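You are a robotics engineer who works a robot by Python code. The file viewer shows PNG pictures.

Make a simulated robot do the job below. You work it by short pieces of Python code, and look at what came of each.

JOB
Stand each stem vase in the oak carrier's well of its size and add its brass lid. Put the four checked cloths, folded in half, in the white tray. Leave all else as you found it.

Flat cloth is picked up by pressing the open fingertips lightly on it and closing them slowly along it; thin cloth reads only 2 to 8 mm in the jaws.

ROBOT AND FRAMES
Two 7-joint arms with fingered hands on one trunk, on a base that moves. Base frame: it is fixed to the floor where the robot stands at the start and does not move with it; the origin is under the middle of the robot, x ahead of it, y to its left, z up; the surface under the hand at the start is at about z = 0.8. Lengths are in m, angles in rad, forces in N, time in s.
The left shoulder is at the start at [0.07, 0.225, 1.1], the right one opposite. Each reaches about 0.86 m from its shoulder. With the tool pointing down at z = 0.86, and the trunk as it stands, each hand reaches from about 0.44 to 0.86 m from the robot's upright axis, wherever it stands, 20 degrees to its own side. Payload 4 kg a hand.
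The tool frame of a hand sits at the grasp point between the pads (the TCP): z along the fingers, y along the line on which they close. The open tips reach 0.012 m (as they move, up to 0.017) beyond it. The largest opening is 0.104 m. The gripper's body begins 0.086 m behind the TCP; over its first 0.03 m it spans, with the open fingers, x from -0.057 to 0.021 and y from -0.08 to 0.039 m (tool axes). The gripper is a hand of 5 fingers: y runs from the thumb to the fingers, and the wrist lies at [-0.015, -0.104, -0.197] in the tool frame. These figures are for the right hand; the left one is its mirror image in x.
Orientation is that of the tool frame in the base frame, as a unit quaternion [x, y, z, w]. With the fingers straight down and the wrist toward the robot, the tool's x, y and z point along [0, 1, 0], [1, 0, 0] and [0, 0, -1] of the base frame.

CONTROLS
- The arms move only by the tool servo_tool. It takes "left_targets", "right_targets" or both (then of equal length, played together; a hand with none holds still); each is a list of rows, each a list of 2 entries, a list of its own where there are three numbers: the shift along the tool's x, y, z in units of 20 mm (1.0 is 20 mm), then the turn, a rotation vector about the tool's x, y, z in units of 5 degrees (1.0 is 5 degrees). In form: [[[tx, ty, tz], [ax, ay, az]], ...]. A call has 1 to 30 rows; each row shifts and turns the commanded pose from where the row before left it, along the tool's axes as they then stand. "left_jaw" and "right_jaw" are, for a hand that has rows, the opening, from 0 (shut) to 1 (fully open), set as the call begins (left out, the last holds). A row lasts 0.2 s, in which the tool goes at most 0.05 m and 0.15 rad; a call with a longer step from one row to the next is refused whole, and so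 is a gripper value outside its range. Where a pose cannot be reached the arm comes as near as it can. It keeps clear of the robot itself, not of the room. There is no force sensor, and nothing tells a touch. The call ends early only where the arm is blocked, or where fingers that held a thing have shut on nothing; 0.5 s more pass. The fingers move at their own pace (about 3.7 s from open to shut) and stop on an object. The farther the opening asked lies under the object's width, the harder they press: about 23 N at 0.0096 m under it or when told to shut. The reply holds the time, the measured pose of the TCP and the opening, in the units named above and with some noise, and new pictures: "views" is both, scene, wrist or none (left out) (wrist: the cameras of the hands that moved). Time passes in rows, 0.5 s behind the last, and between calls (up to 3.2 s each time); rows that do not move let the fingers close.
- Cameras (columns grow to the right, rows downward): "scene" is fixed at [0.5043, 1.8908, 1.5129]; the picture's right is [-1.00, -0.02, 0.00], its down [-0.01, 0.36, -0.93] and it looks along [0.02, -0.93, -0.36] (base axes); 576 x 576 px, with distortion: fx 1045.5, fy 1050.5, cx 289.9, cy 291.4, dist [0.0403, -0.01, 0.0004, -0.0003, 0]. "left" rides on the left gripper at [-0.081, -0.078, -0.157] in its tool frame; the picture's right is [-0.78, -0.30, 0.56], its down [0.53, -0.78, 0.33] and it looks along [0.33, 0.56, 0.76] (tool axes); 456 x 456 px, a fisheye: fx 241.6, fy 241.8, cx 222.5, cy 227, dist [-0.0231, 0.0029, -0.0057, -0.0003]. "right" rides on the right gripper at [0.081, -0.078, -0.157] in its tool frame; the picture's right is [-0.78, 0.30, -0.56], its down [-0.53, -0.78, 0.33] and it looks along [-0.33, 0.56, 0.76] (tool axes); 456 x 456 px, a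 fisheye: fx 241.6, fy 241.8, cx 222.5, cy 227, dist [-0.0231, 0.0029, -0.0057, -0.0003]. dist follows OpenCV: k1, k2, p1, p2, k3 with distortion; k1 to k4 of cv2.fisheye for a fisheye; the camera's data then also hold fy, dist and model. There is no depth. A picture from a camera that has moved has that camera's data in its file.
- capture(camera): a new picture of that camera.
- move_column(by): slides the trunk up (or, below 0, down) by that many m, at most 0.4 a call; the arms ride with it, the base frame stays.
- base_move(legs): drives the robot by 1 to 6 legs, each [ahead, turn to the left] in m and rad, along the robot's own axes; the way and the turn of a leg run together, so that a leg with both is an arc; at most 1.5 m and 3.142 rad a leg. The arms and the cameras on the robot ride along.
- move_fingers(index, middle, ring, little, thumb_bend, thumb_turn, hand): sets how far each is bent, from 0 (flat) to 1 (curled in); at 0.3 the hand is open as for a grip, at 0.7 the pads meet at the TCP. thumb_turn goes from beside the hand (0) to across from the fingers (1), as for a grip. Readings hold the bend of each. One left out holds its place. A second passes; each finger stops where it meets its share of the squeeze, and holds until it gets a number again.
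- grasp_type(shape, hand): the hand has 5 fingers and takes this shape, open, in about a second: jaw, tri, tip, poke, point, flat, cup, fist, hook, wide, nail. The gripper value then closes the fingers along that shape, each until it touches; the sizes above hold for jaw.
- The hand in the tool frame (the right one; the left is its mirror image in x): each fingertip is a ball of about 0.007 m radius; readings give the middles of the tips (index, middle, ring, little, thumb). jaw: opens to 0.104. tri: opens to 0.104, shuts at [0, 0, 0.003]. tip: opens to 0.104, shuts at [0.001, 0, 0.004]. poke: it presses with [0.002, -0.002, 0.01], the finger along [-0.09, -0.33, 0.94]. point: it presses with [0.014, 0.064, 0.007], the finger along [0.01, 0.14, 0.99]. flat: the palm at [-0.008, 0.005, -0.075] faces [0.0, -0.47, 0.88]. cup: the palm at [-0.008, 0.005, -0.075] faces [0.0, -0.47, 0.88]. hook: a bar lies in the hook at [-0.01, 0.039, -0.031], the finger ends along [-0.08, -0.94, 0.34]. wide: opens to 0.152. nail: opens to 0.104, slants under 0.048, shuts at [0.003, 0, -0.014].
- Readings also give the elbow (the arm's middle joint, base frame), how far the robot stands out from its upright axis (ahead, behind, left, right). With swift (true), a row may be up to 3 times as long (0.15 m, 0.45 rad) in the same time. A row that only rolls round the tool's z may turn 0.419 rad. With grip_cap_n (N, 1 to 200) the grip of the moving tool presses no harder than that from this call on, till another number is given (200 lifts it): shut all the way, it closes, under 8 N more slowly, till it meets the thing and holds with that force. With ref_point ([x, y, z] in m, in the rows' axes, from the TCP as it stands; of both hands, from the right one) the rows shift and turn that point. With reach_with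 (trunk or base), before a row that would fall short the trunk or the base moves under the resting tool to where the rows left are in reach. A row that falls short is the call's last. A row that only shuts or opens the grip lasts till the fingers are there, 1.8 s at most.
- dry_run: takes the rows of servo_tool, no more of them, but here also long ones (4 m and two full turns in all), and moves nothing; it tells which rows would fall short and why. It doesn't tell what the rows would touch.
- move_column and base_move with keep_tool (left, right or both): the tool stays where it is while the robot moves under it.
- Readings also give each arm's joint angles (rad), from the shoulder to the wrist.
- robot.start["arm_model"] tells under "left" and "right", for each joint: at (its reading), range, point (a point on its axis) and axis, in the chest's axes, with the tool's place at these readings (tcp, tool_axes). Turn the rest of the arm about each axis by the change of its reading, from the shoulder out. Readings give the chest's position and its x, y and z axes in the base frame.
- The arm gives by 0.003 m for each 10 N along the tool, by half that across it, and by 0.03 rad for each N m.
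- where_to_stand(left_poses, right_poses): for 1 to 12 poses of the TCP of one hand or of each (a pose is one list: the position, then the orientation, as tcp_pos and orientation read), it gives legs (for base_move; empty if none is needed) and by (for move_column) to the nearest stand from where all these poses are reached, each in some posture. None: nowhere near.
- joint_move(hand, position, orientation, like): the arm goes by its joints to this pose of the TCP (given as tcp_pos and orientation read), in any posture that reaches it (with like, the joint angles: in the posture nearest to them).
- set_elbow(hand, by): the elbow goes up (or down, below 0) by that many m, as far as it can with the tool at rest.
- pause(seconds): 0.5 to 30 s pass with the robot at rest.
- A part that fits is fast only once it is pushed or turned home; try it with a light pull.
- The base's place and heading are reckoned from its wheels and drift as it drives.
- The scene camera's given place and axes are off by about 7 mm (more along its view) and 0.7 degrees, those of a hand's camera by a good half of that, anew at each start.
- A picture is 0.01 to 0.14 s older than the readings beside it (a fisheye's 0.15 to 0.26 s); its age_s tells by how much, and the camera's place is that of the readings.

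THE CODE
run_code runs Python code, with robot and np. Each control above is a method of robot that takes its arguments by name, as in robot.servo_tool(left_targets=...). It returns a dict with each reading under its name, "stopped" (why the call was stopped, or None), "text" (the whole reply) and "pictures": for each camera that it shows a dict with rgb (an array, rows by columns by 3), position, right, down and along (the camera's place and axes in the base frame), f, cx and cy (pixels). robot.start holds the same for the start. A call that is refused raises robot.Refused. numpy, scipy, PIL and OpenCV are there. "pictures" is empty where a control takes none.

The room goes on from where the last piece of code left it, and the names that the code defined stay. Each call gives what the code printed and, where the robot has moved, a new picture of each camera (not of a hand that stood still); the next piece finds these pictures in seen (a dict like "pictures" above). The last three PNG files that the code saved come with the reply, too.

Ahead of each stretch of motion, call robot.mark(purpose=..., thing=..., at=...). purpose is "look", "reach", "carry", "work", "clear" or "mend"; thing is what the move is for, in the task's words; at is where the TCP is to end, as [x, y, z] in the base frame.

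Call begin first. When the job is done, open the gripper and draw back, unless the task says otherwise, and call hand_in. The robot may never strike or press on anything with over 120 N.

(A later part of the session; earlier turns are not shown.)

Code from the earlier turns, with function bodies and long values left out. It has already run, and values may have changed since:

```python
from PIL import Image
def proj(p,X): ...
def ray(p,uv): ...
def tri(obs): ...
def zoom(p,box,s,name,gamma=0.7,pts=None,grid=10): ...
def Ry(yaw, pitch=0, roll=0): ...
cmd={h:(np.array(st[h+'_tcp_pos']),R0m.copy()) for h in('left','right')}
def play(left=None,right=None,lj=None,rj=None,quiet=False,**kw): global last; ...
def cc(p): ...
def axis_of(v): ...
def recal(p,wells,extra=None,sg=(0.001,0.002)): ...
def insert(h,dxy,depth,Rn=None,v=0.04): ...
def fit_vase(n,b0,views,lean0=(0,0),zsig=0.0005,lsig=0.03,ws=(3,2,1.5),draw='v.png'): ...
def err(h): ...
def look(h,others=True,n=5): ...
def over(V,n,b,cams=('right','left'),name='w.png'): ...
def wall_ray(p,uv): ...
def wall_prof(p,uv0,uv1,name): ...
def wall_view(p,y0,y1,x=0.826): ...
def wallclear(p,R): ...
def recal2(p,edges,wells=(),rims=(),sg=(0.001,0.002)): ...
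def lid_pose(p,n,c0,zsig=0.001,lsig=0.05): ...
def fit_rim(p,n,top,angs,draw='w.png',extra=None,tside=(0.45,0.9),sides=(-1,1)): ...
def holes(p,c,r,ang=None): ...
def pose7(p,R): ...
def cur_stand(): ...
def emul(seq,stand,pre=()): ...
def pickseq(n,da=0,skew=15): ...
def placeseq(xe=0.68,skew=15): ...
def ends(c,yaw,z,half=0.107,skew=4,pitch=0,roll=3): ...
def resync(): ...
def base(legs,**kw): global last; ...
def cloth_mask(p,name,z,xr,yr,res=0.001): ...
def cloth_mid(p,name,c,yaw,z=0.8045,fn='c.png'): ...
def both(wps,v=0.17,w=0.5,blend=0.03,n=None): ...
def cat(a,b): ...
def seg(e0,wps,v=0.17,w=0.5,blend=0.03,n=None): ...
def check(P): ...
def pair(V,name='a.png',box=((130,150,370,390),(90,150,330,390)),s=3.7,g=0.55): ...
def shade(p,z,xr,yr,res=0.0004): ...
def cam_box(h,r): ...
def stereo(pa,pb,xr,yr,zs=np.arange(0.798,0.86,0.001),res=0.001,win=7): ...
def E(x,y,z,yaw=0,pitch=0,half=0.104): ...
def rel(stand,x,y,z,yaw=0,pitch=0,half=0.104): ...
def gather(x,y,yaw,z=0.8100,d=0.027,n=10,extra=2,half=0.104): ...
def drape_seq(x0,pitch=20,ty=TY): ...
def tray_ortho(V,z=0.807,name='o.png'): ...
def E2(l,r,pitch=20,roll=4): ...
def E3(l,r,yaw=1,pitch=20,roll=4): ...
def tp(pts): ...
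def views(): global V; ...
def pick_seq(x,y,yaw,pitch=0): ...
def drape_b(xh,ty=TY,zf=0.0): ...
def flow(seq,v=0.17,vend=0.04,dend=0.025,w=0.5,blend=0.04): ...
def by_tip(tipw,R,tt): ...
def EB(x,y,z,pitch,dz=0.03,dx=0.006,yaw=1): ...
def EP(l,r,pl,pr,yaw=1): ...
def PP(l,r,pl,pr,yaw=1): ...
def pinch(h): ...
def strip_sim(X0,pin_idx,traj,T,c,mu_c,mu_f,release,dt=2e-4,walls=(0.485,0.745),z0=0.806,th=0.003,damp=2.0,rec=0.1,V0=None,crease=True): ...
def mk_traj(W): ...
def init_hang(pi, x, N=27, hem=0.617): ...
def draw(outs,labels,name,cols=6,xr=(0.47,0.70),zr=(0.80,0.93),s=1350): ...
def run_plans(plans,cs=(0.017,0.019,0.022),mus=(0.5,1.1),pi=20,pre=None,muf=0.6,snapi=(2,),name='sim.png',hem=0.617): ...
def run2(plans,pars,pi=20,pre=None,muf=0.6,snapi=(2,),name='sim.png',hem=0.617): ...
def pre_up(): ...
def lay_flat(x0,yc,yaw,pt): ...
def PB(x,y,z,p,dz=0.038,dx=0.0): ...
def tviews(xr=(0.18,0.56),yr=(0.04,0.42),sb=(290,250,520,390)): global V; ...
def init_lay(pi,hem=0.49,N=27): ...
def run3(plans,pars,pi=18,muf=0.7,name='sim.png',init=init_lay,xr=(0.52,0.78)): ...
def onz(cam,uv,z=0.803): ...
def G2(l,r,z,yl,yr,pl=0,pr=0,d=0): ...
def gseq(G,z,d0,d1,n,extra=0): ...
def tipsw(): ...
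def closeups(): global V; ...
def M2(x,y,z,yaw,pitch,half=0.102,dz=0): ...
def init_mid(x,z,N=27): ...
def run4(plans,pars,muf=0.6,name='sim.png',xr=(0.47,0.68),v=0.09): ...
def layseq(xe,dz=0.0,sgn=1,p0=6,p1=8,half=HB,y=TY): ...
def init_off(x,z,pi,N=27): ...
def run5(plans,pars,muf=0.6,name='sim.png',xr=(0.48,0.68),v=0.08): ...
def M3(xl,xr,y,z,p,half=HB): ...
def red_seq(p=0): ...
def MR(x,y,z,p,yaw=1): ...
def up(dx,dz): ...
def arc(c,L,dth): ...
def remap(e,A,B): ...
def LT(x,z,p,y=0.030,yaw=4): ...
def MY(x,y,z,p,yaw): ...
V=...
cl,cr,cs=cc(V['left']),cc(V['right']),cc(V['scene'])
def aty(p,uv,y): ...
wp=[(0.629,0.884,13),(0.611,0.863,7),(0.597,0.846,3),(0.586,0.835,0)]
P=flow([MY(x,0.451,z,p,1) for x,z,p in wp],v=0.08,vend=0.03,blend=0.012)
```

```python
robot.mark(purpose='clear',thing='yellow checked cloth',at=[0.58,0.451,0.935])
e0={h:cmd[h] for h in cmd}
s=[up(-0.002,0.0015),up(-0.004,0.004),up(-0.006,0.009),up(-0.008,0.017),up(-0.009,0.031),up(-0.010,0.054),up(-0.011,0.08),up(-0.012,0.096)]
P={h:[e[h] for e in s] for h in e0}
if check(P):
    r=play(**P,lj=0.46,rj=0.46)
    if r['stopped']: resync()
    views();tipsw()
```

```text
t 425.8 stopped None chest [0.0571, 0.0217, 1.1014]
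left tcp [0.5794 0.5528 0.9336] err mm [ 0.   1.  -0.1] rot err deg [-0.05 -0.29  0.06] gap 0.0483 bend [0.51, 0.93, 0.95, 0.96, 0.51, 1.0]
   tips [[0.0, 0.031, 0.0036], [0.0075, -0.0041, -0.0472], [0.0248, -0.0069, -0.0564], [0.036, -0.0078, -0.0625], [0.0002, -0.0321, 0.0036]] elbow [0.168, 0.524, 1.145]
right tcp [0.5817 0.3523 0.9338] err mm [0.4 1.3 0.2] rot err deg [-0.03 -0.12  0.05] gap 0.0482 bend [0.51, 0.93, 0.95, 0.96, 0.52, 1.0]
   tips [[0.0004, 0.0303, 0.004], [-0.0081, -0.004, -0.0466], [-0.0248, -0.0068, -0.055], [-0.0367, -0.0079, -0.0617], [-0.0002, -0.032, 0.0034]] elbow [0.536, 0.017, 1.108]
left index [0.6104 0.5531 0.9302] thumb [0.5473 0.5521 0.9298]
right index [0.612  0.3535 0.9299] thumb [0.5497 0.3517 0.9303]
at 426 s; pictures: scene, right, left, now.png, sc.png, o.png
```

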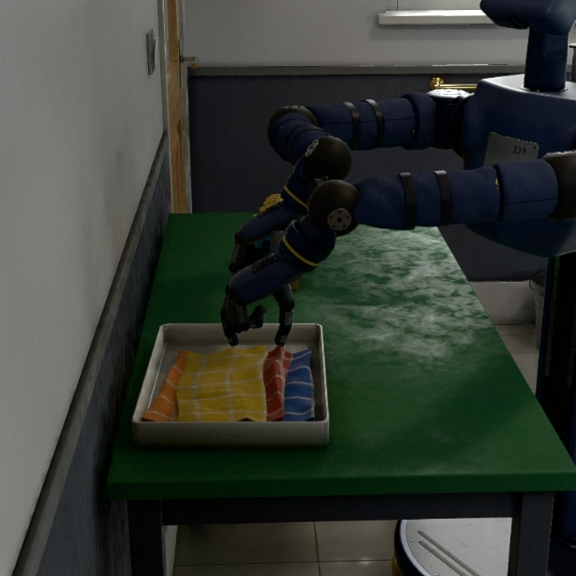

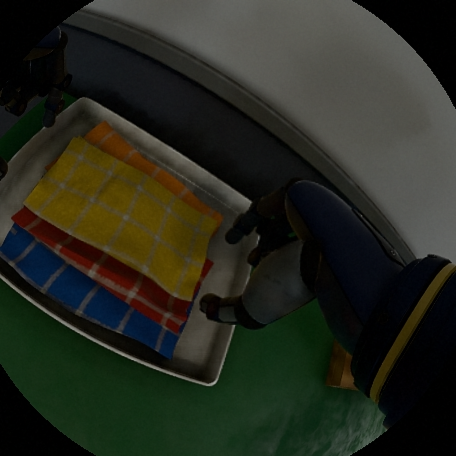

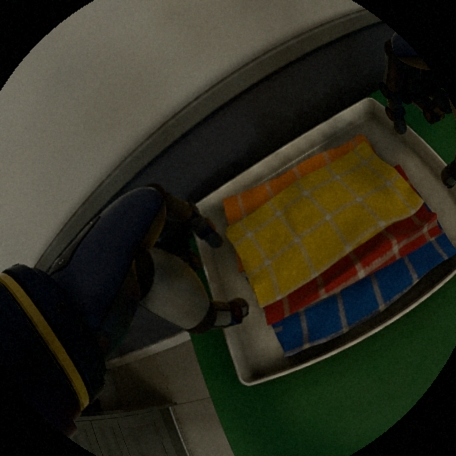

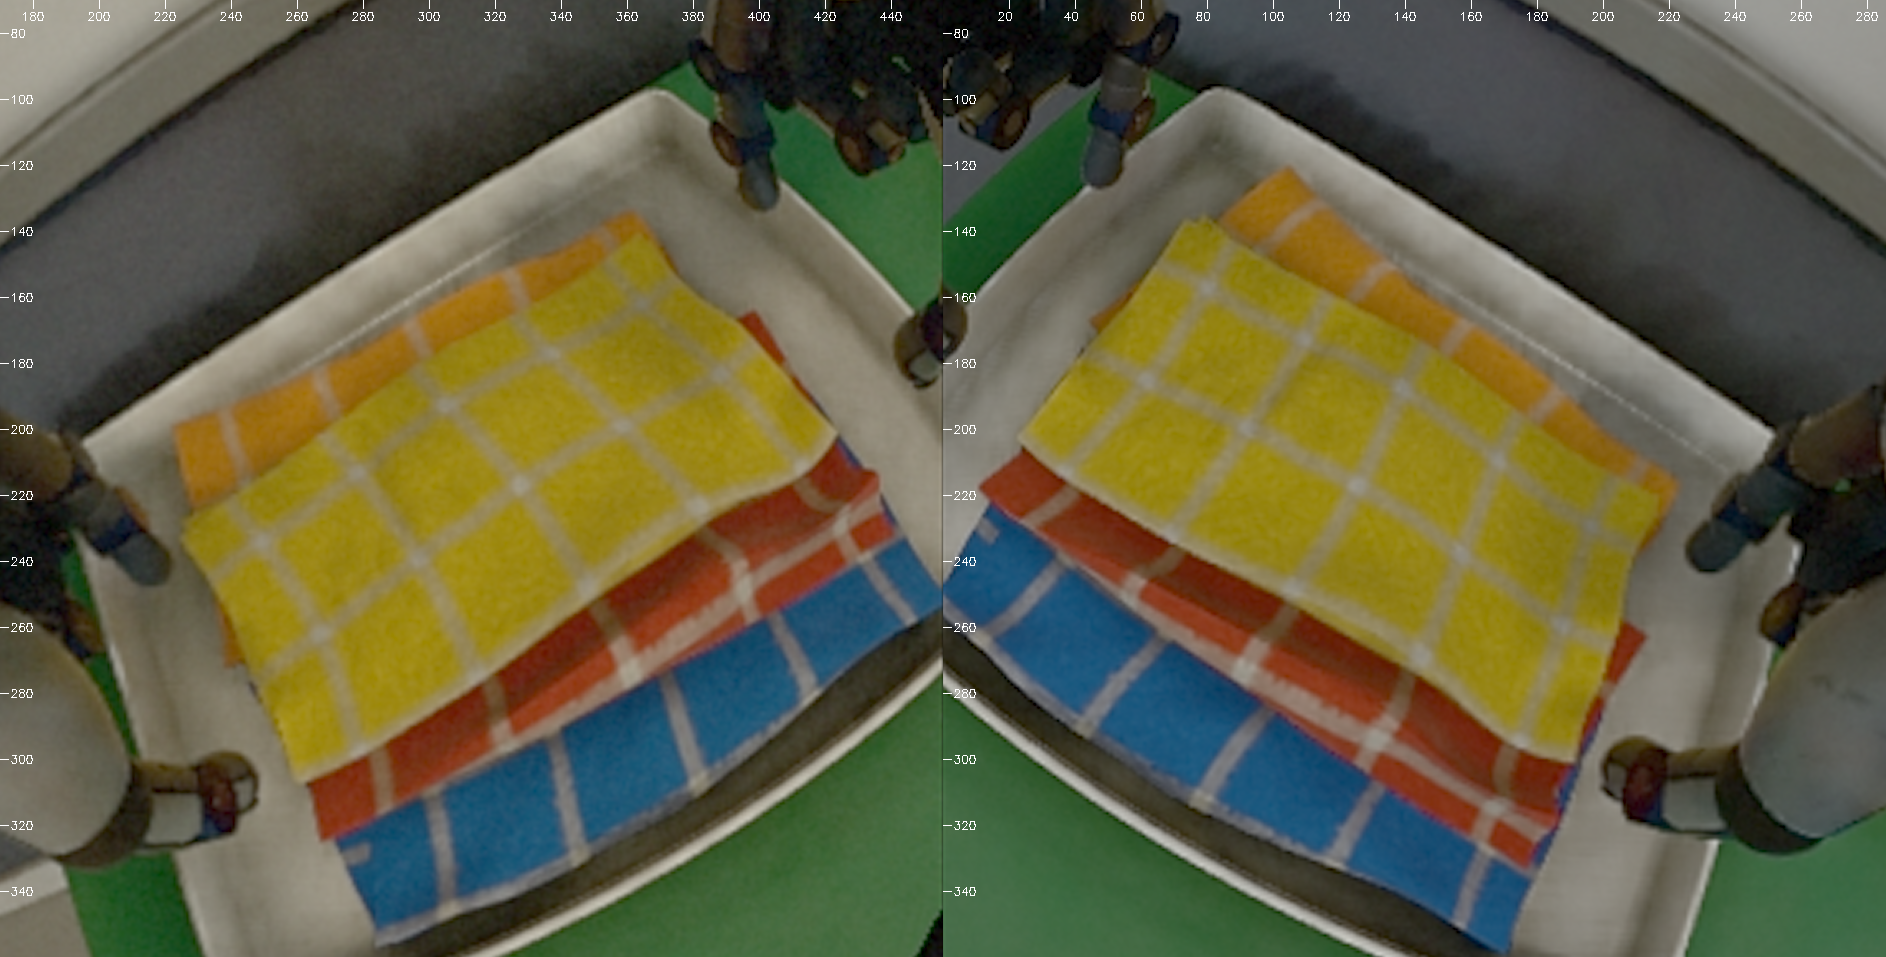

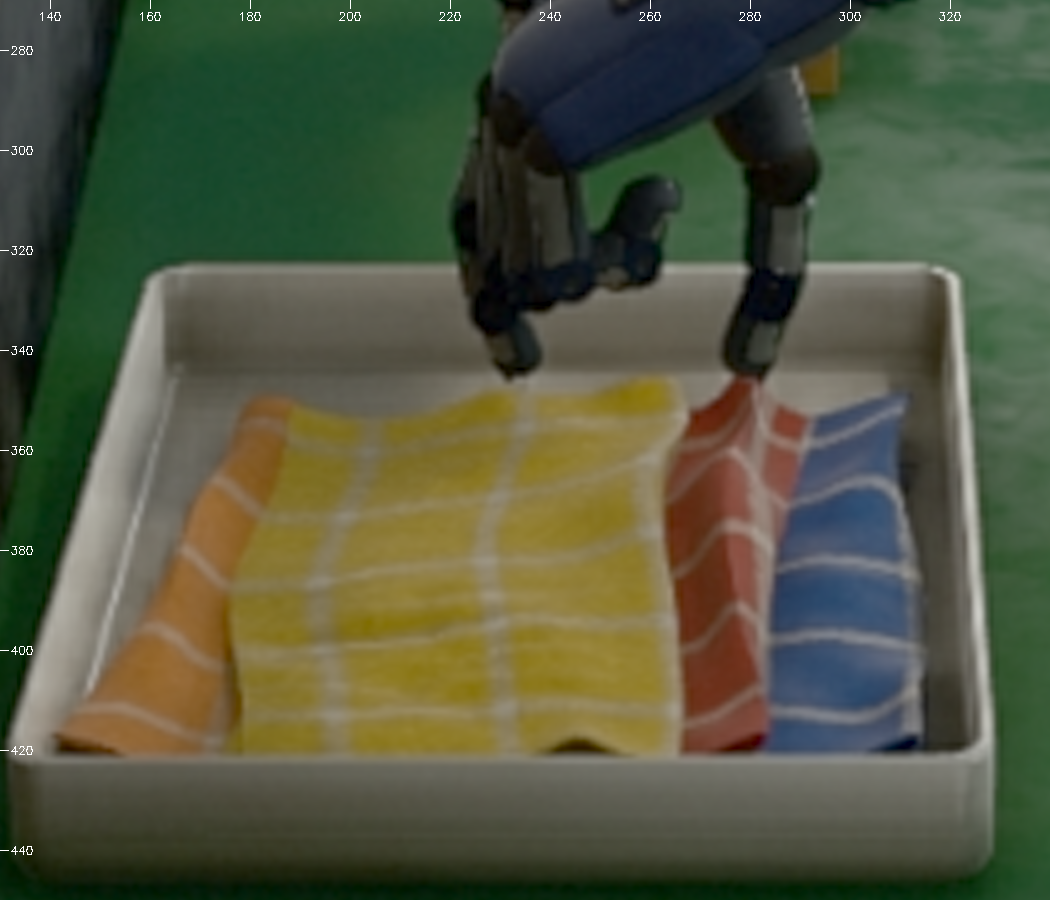

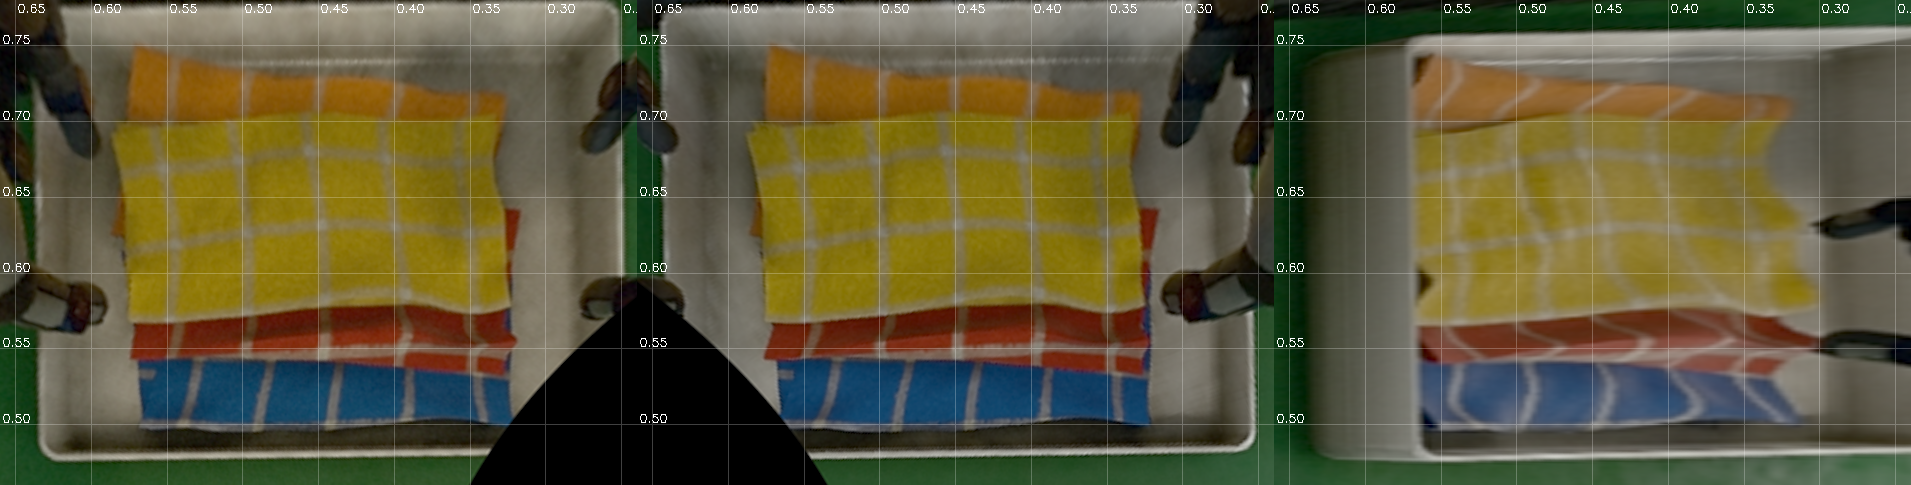

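```python
tgt={'left':(np.array([0.385,0.40,1.02]),Ry(25,10,-4)),'right':(np.array([0.485,0.18,1.02]),Ry(25,10,4))}
P=flow([tgt],v=0.17,vend=0.05);print(len(P['left']))
if check(P):
    robot.mark(purpose='clear',thing='white tray',at=[0.435,0.29,1.02])
    r=play(**P,lj=1.0,rj=1.0)
    V=look('left',n=6)
    Image.fromarray(np.hstack([np.clip(255*(V[k]['rgb']/255.)**0.55,0,255).astype(np.uint8) for k in('left','right')])).resize((1824,912),Image.BICUBIC).save('raw.png')
    zoom(V['scene'],(110,170,380,460),3.6,'sc.png',0.6,grid=0)
```

```text
11
t 428.4 stopped None chest [0.0569, 0.0213, 1.1018]
left tcp [0.3846 0.4013 1.0197] err mm [-0.4  1.3 -0.3] rot err deg [-0.16 -0.29  0.03] gap 0.104 bend [0.3, 0.93, 0.95, 0.96, 0.3, 0.97]
   tips [[0.0001, 0.0585, 0.0024], [0.0075, -0.0041, -0.0472], [0.0248, -0.0069, -0.0564], [0.036, -0.0078, -0.0625], [0.0003, -0.0599, 0.0019]] elbow [-0.002, 0.55, 1.236]
right tcp [0.4853 0.1805 1.0201] err mm [0.3 0.5 0.1] rot err deg [ 0.05 -0.11  0.01] gap 0.0965 bend [0.31, 0.93, 0.95, 0.96, 0.34, 0.98]
   tips [[0.0002, 0.0571, 0.0021], [-0.0081, -0.004, -0.0466], [-0.0248, -0.0068, -0.055], [-0.0367, -0.0079, -0.0617], [0.001, -0.0589, 0.0024]] elbow [0.563, -0.147, 1.163]
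at 431 s; pictures: scene, right, left, raw.png, sc.png
```

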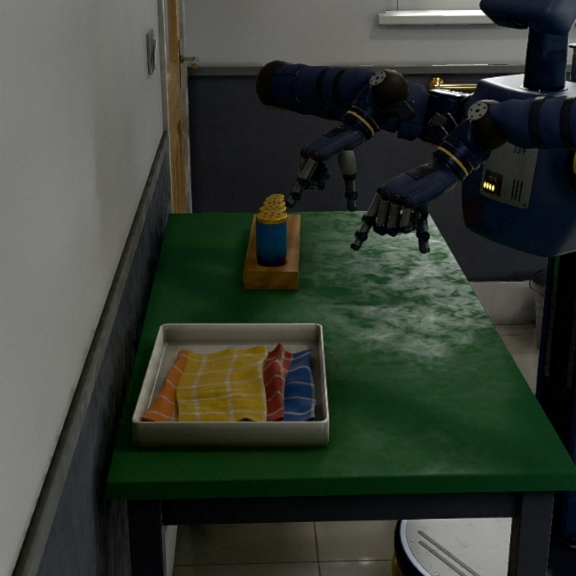

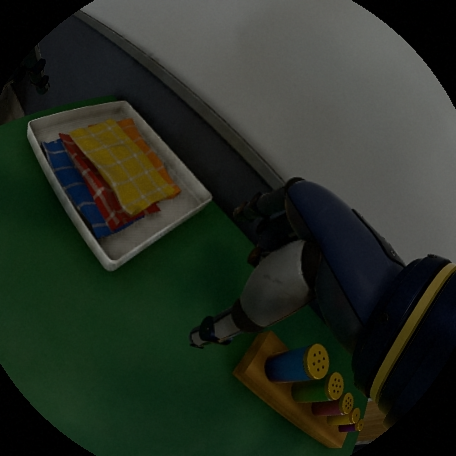

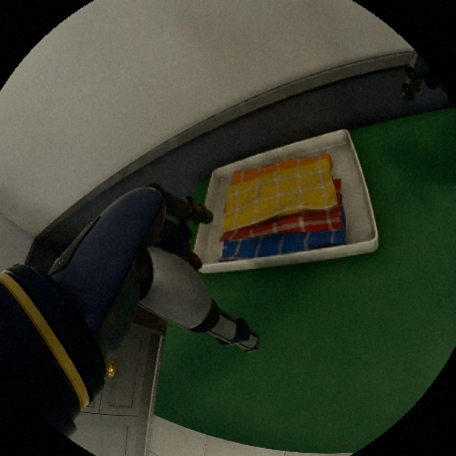

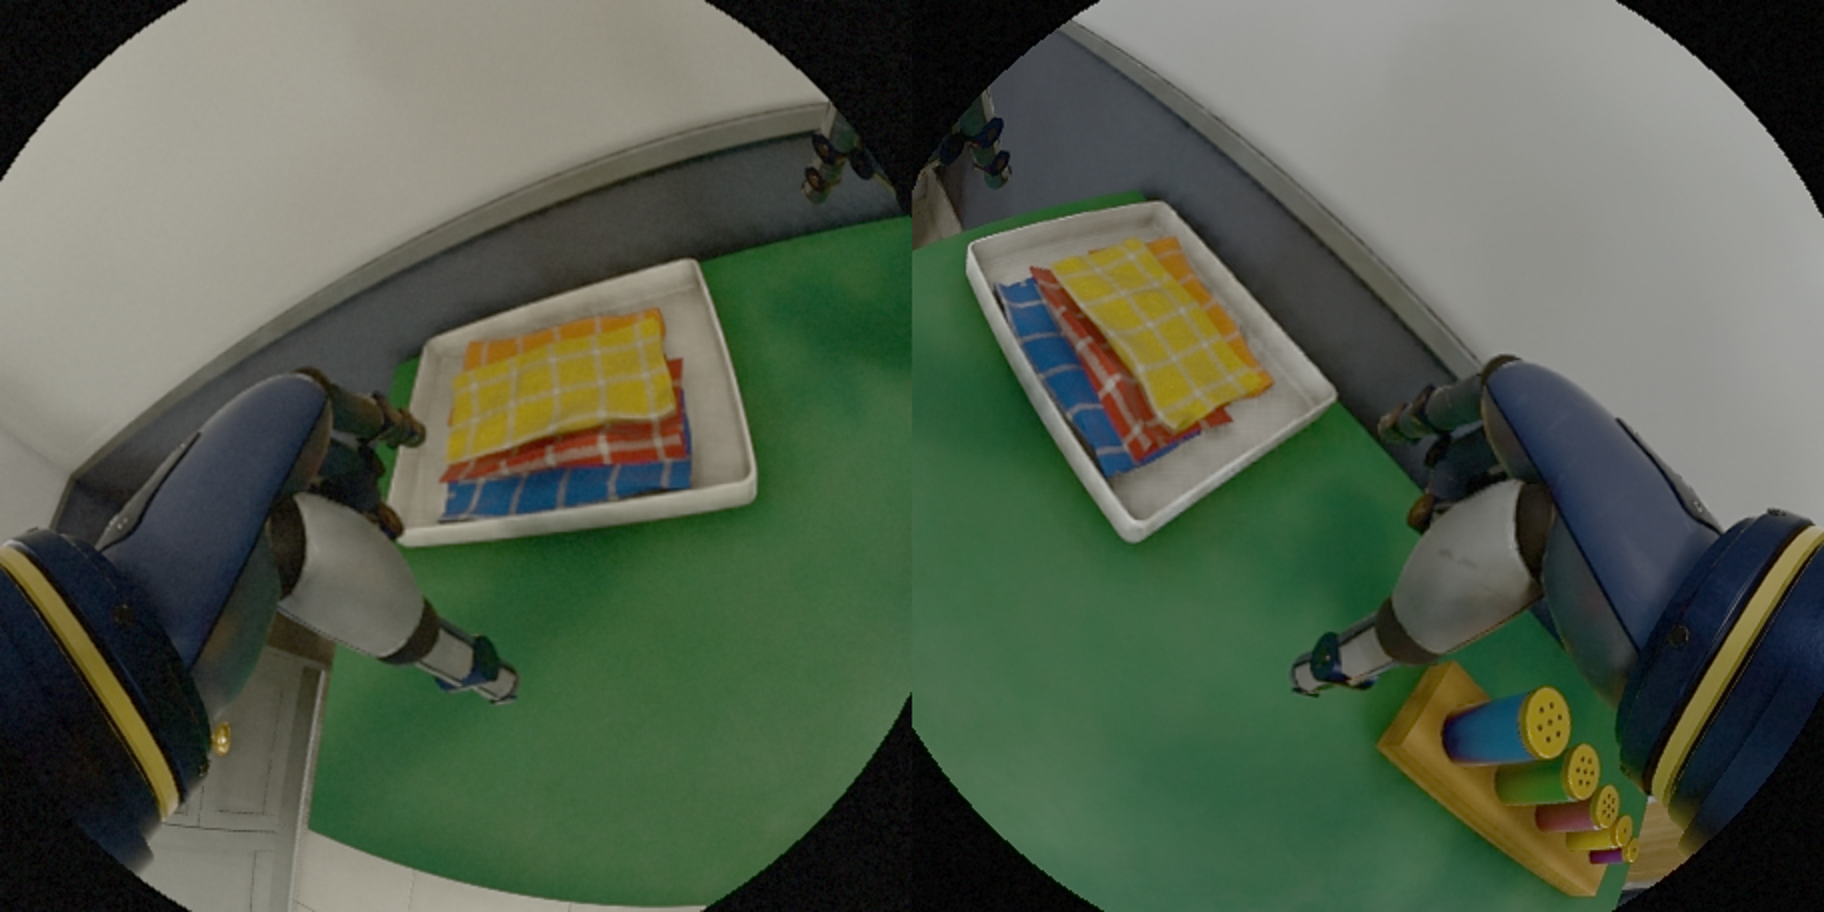

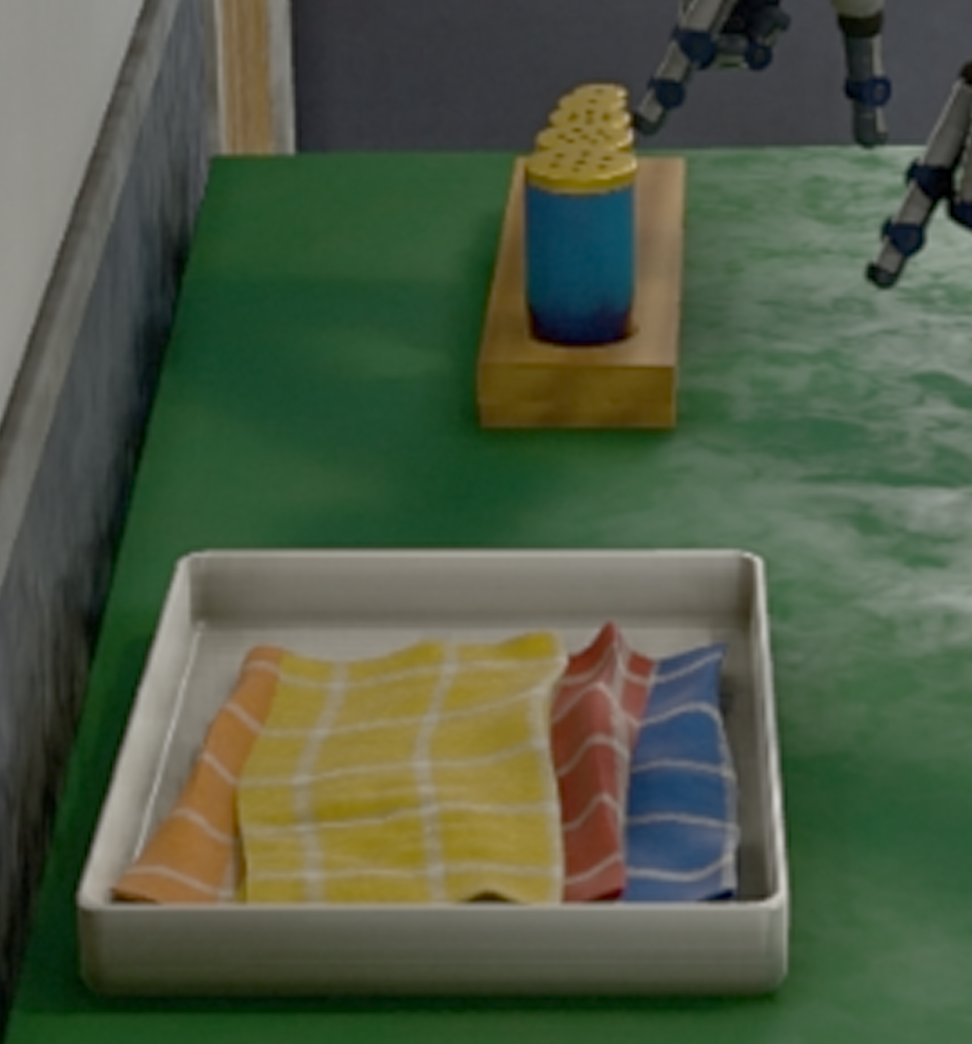

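Request:
hand_in()

```text
Handed in.
```

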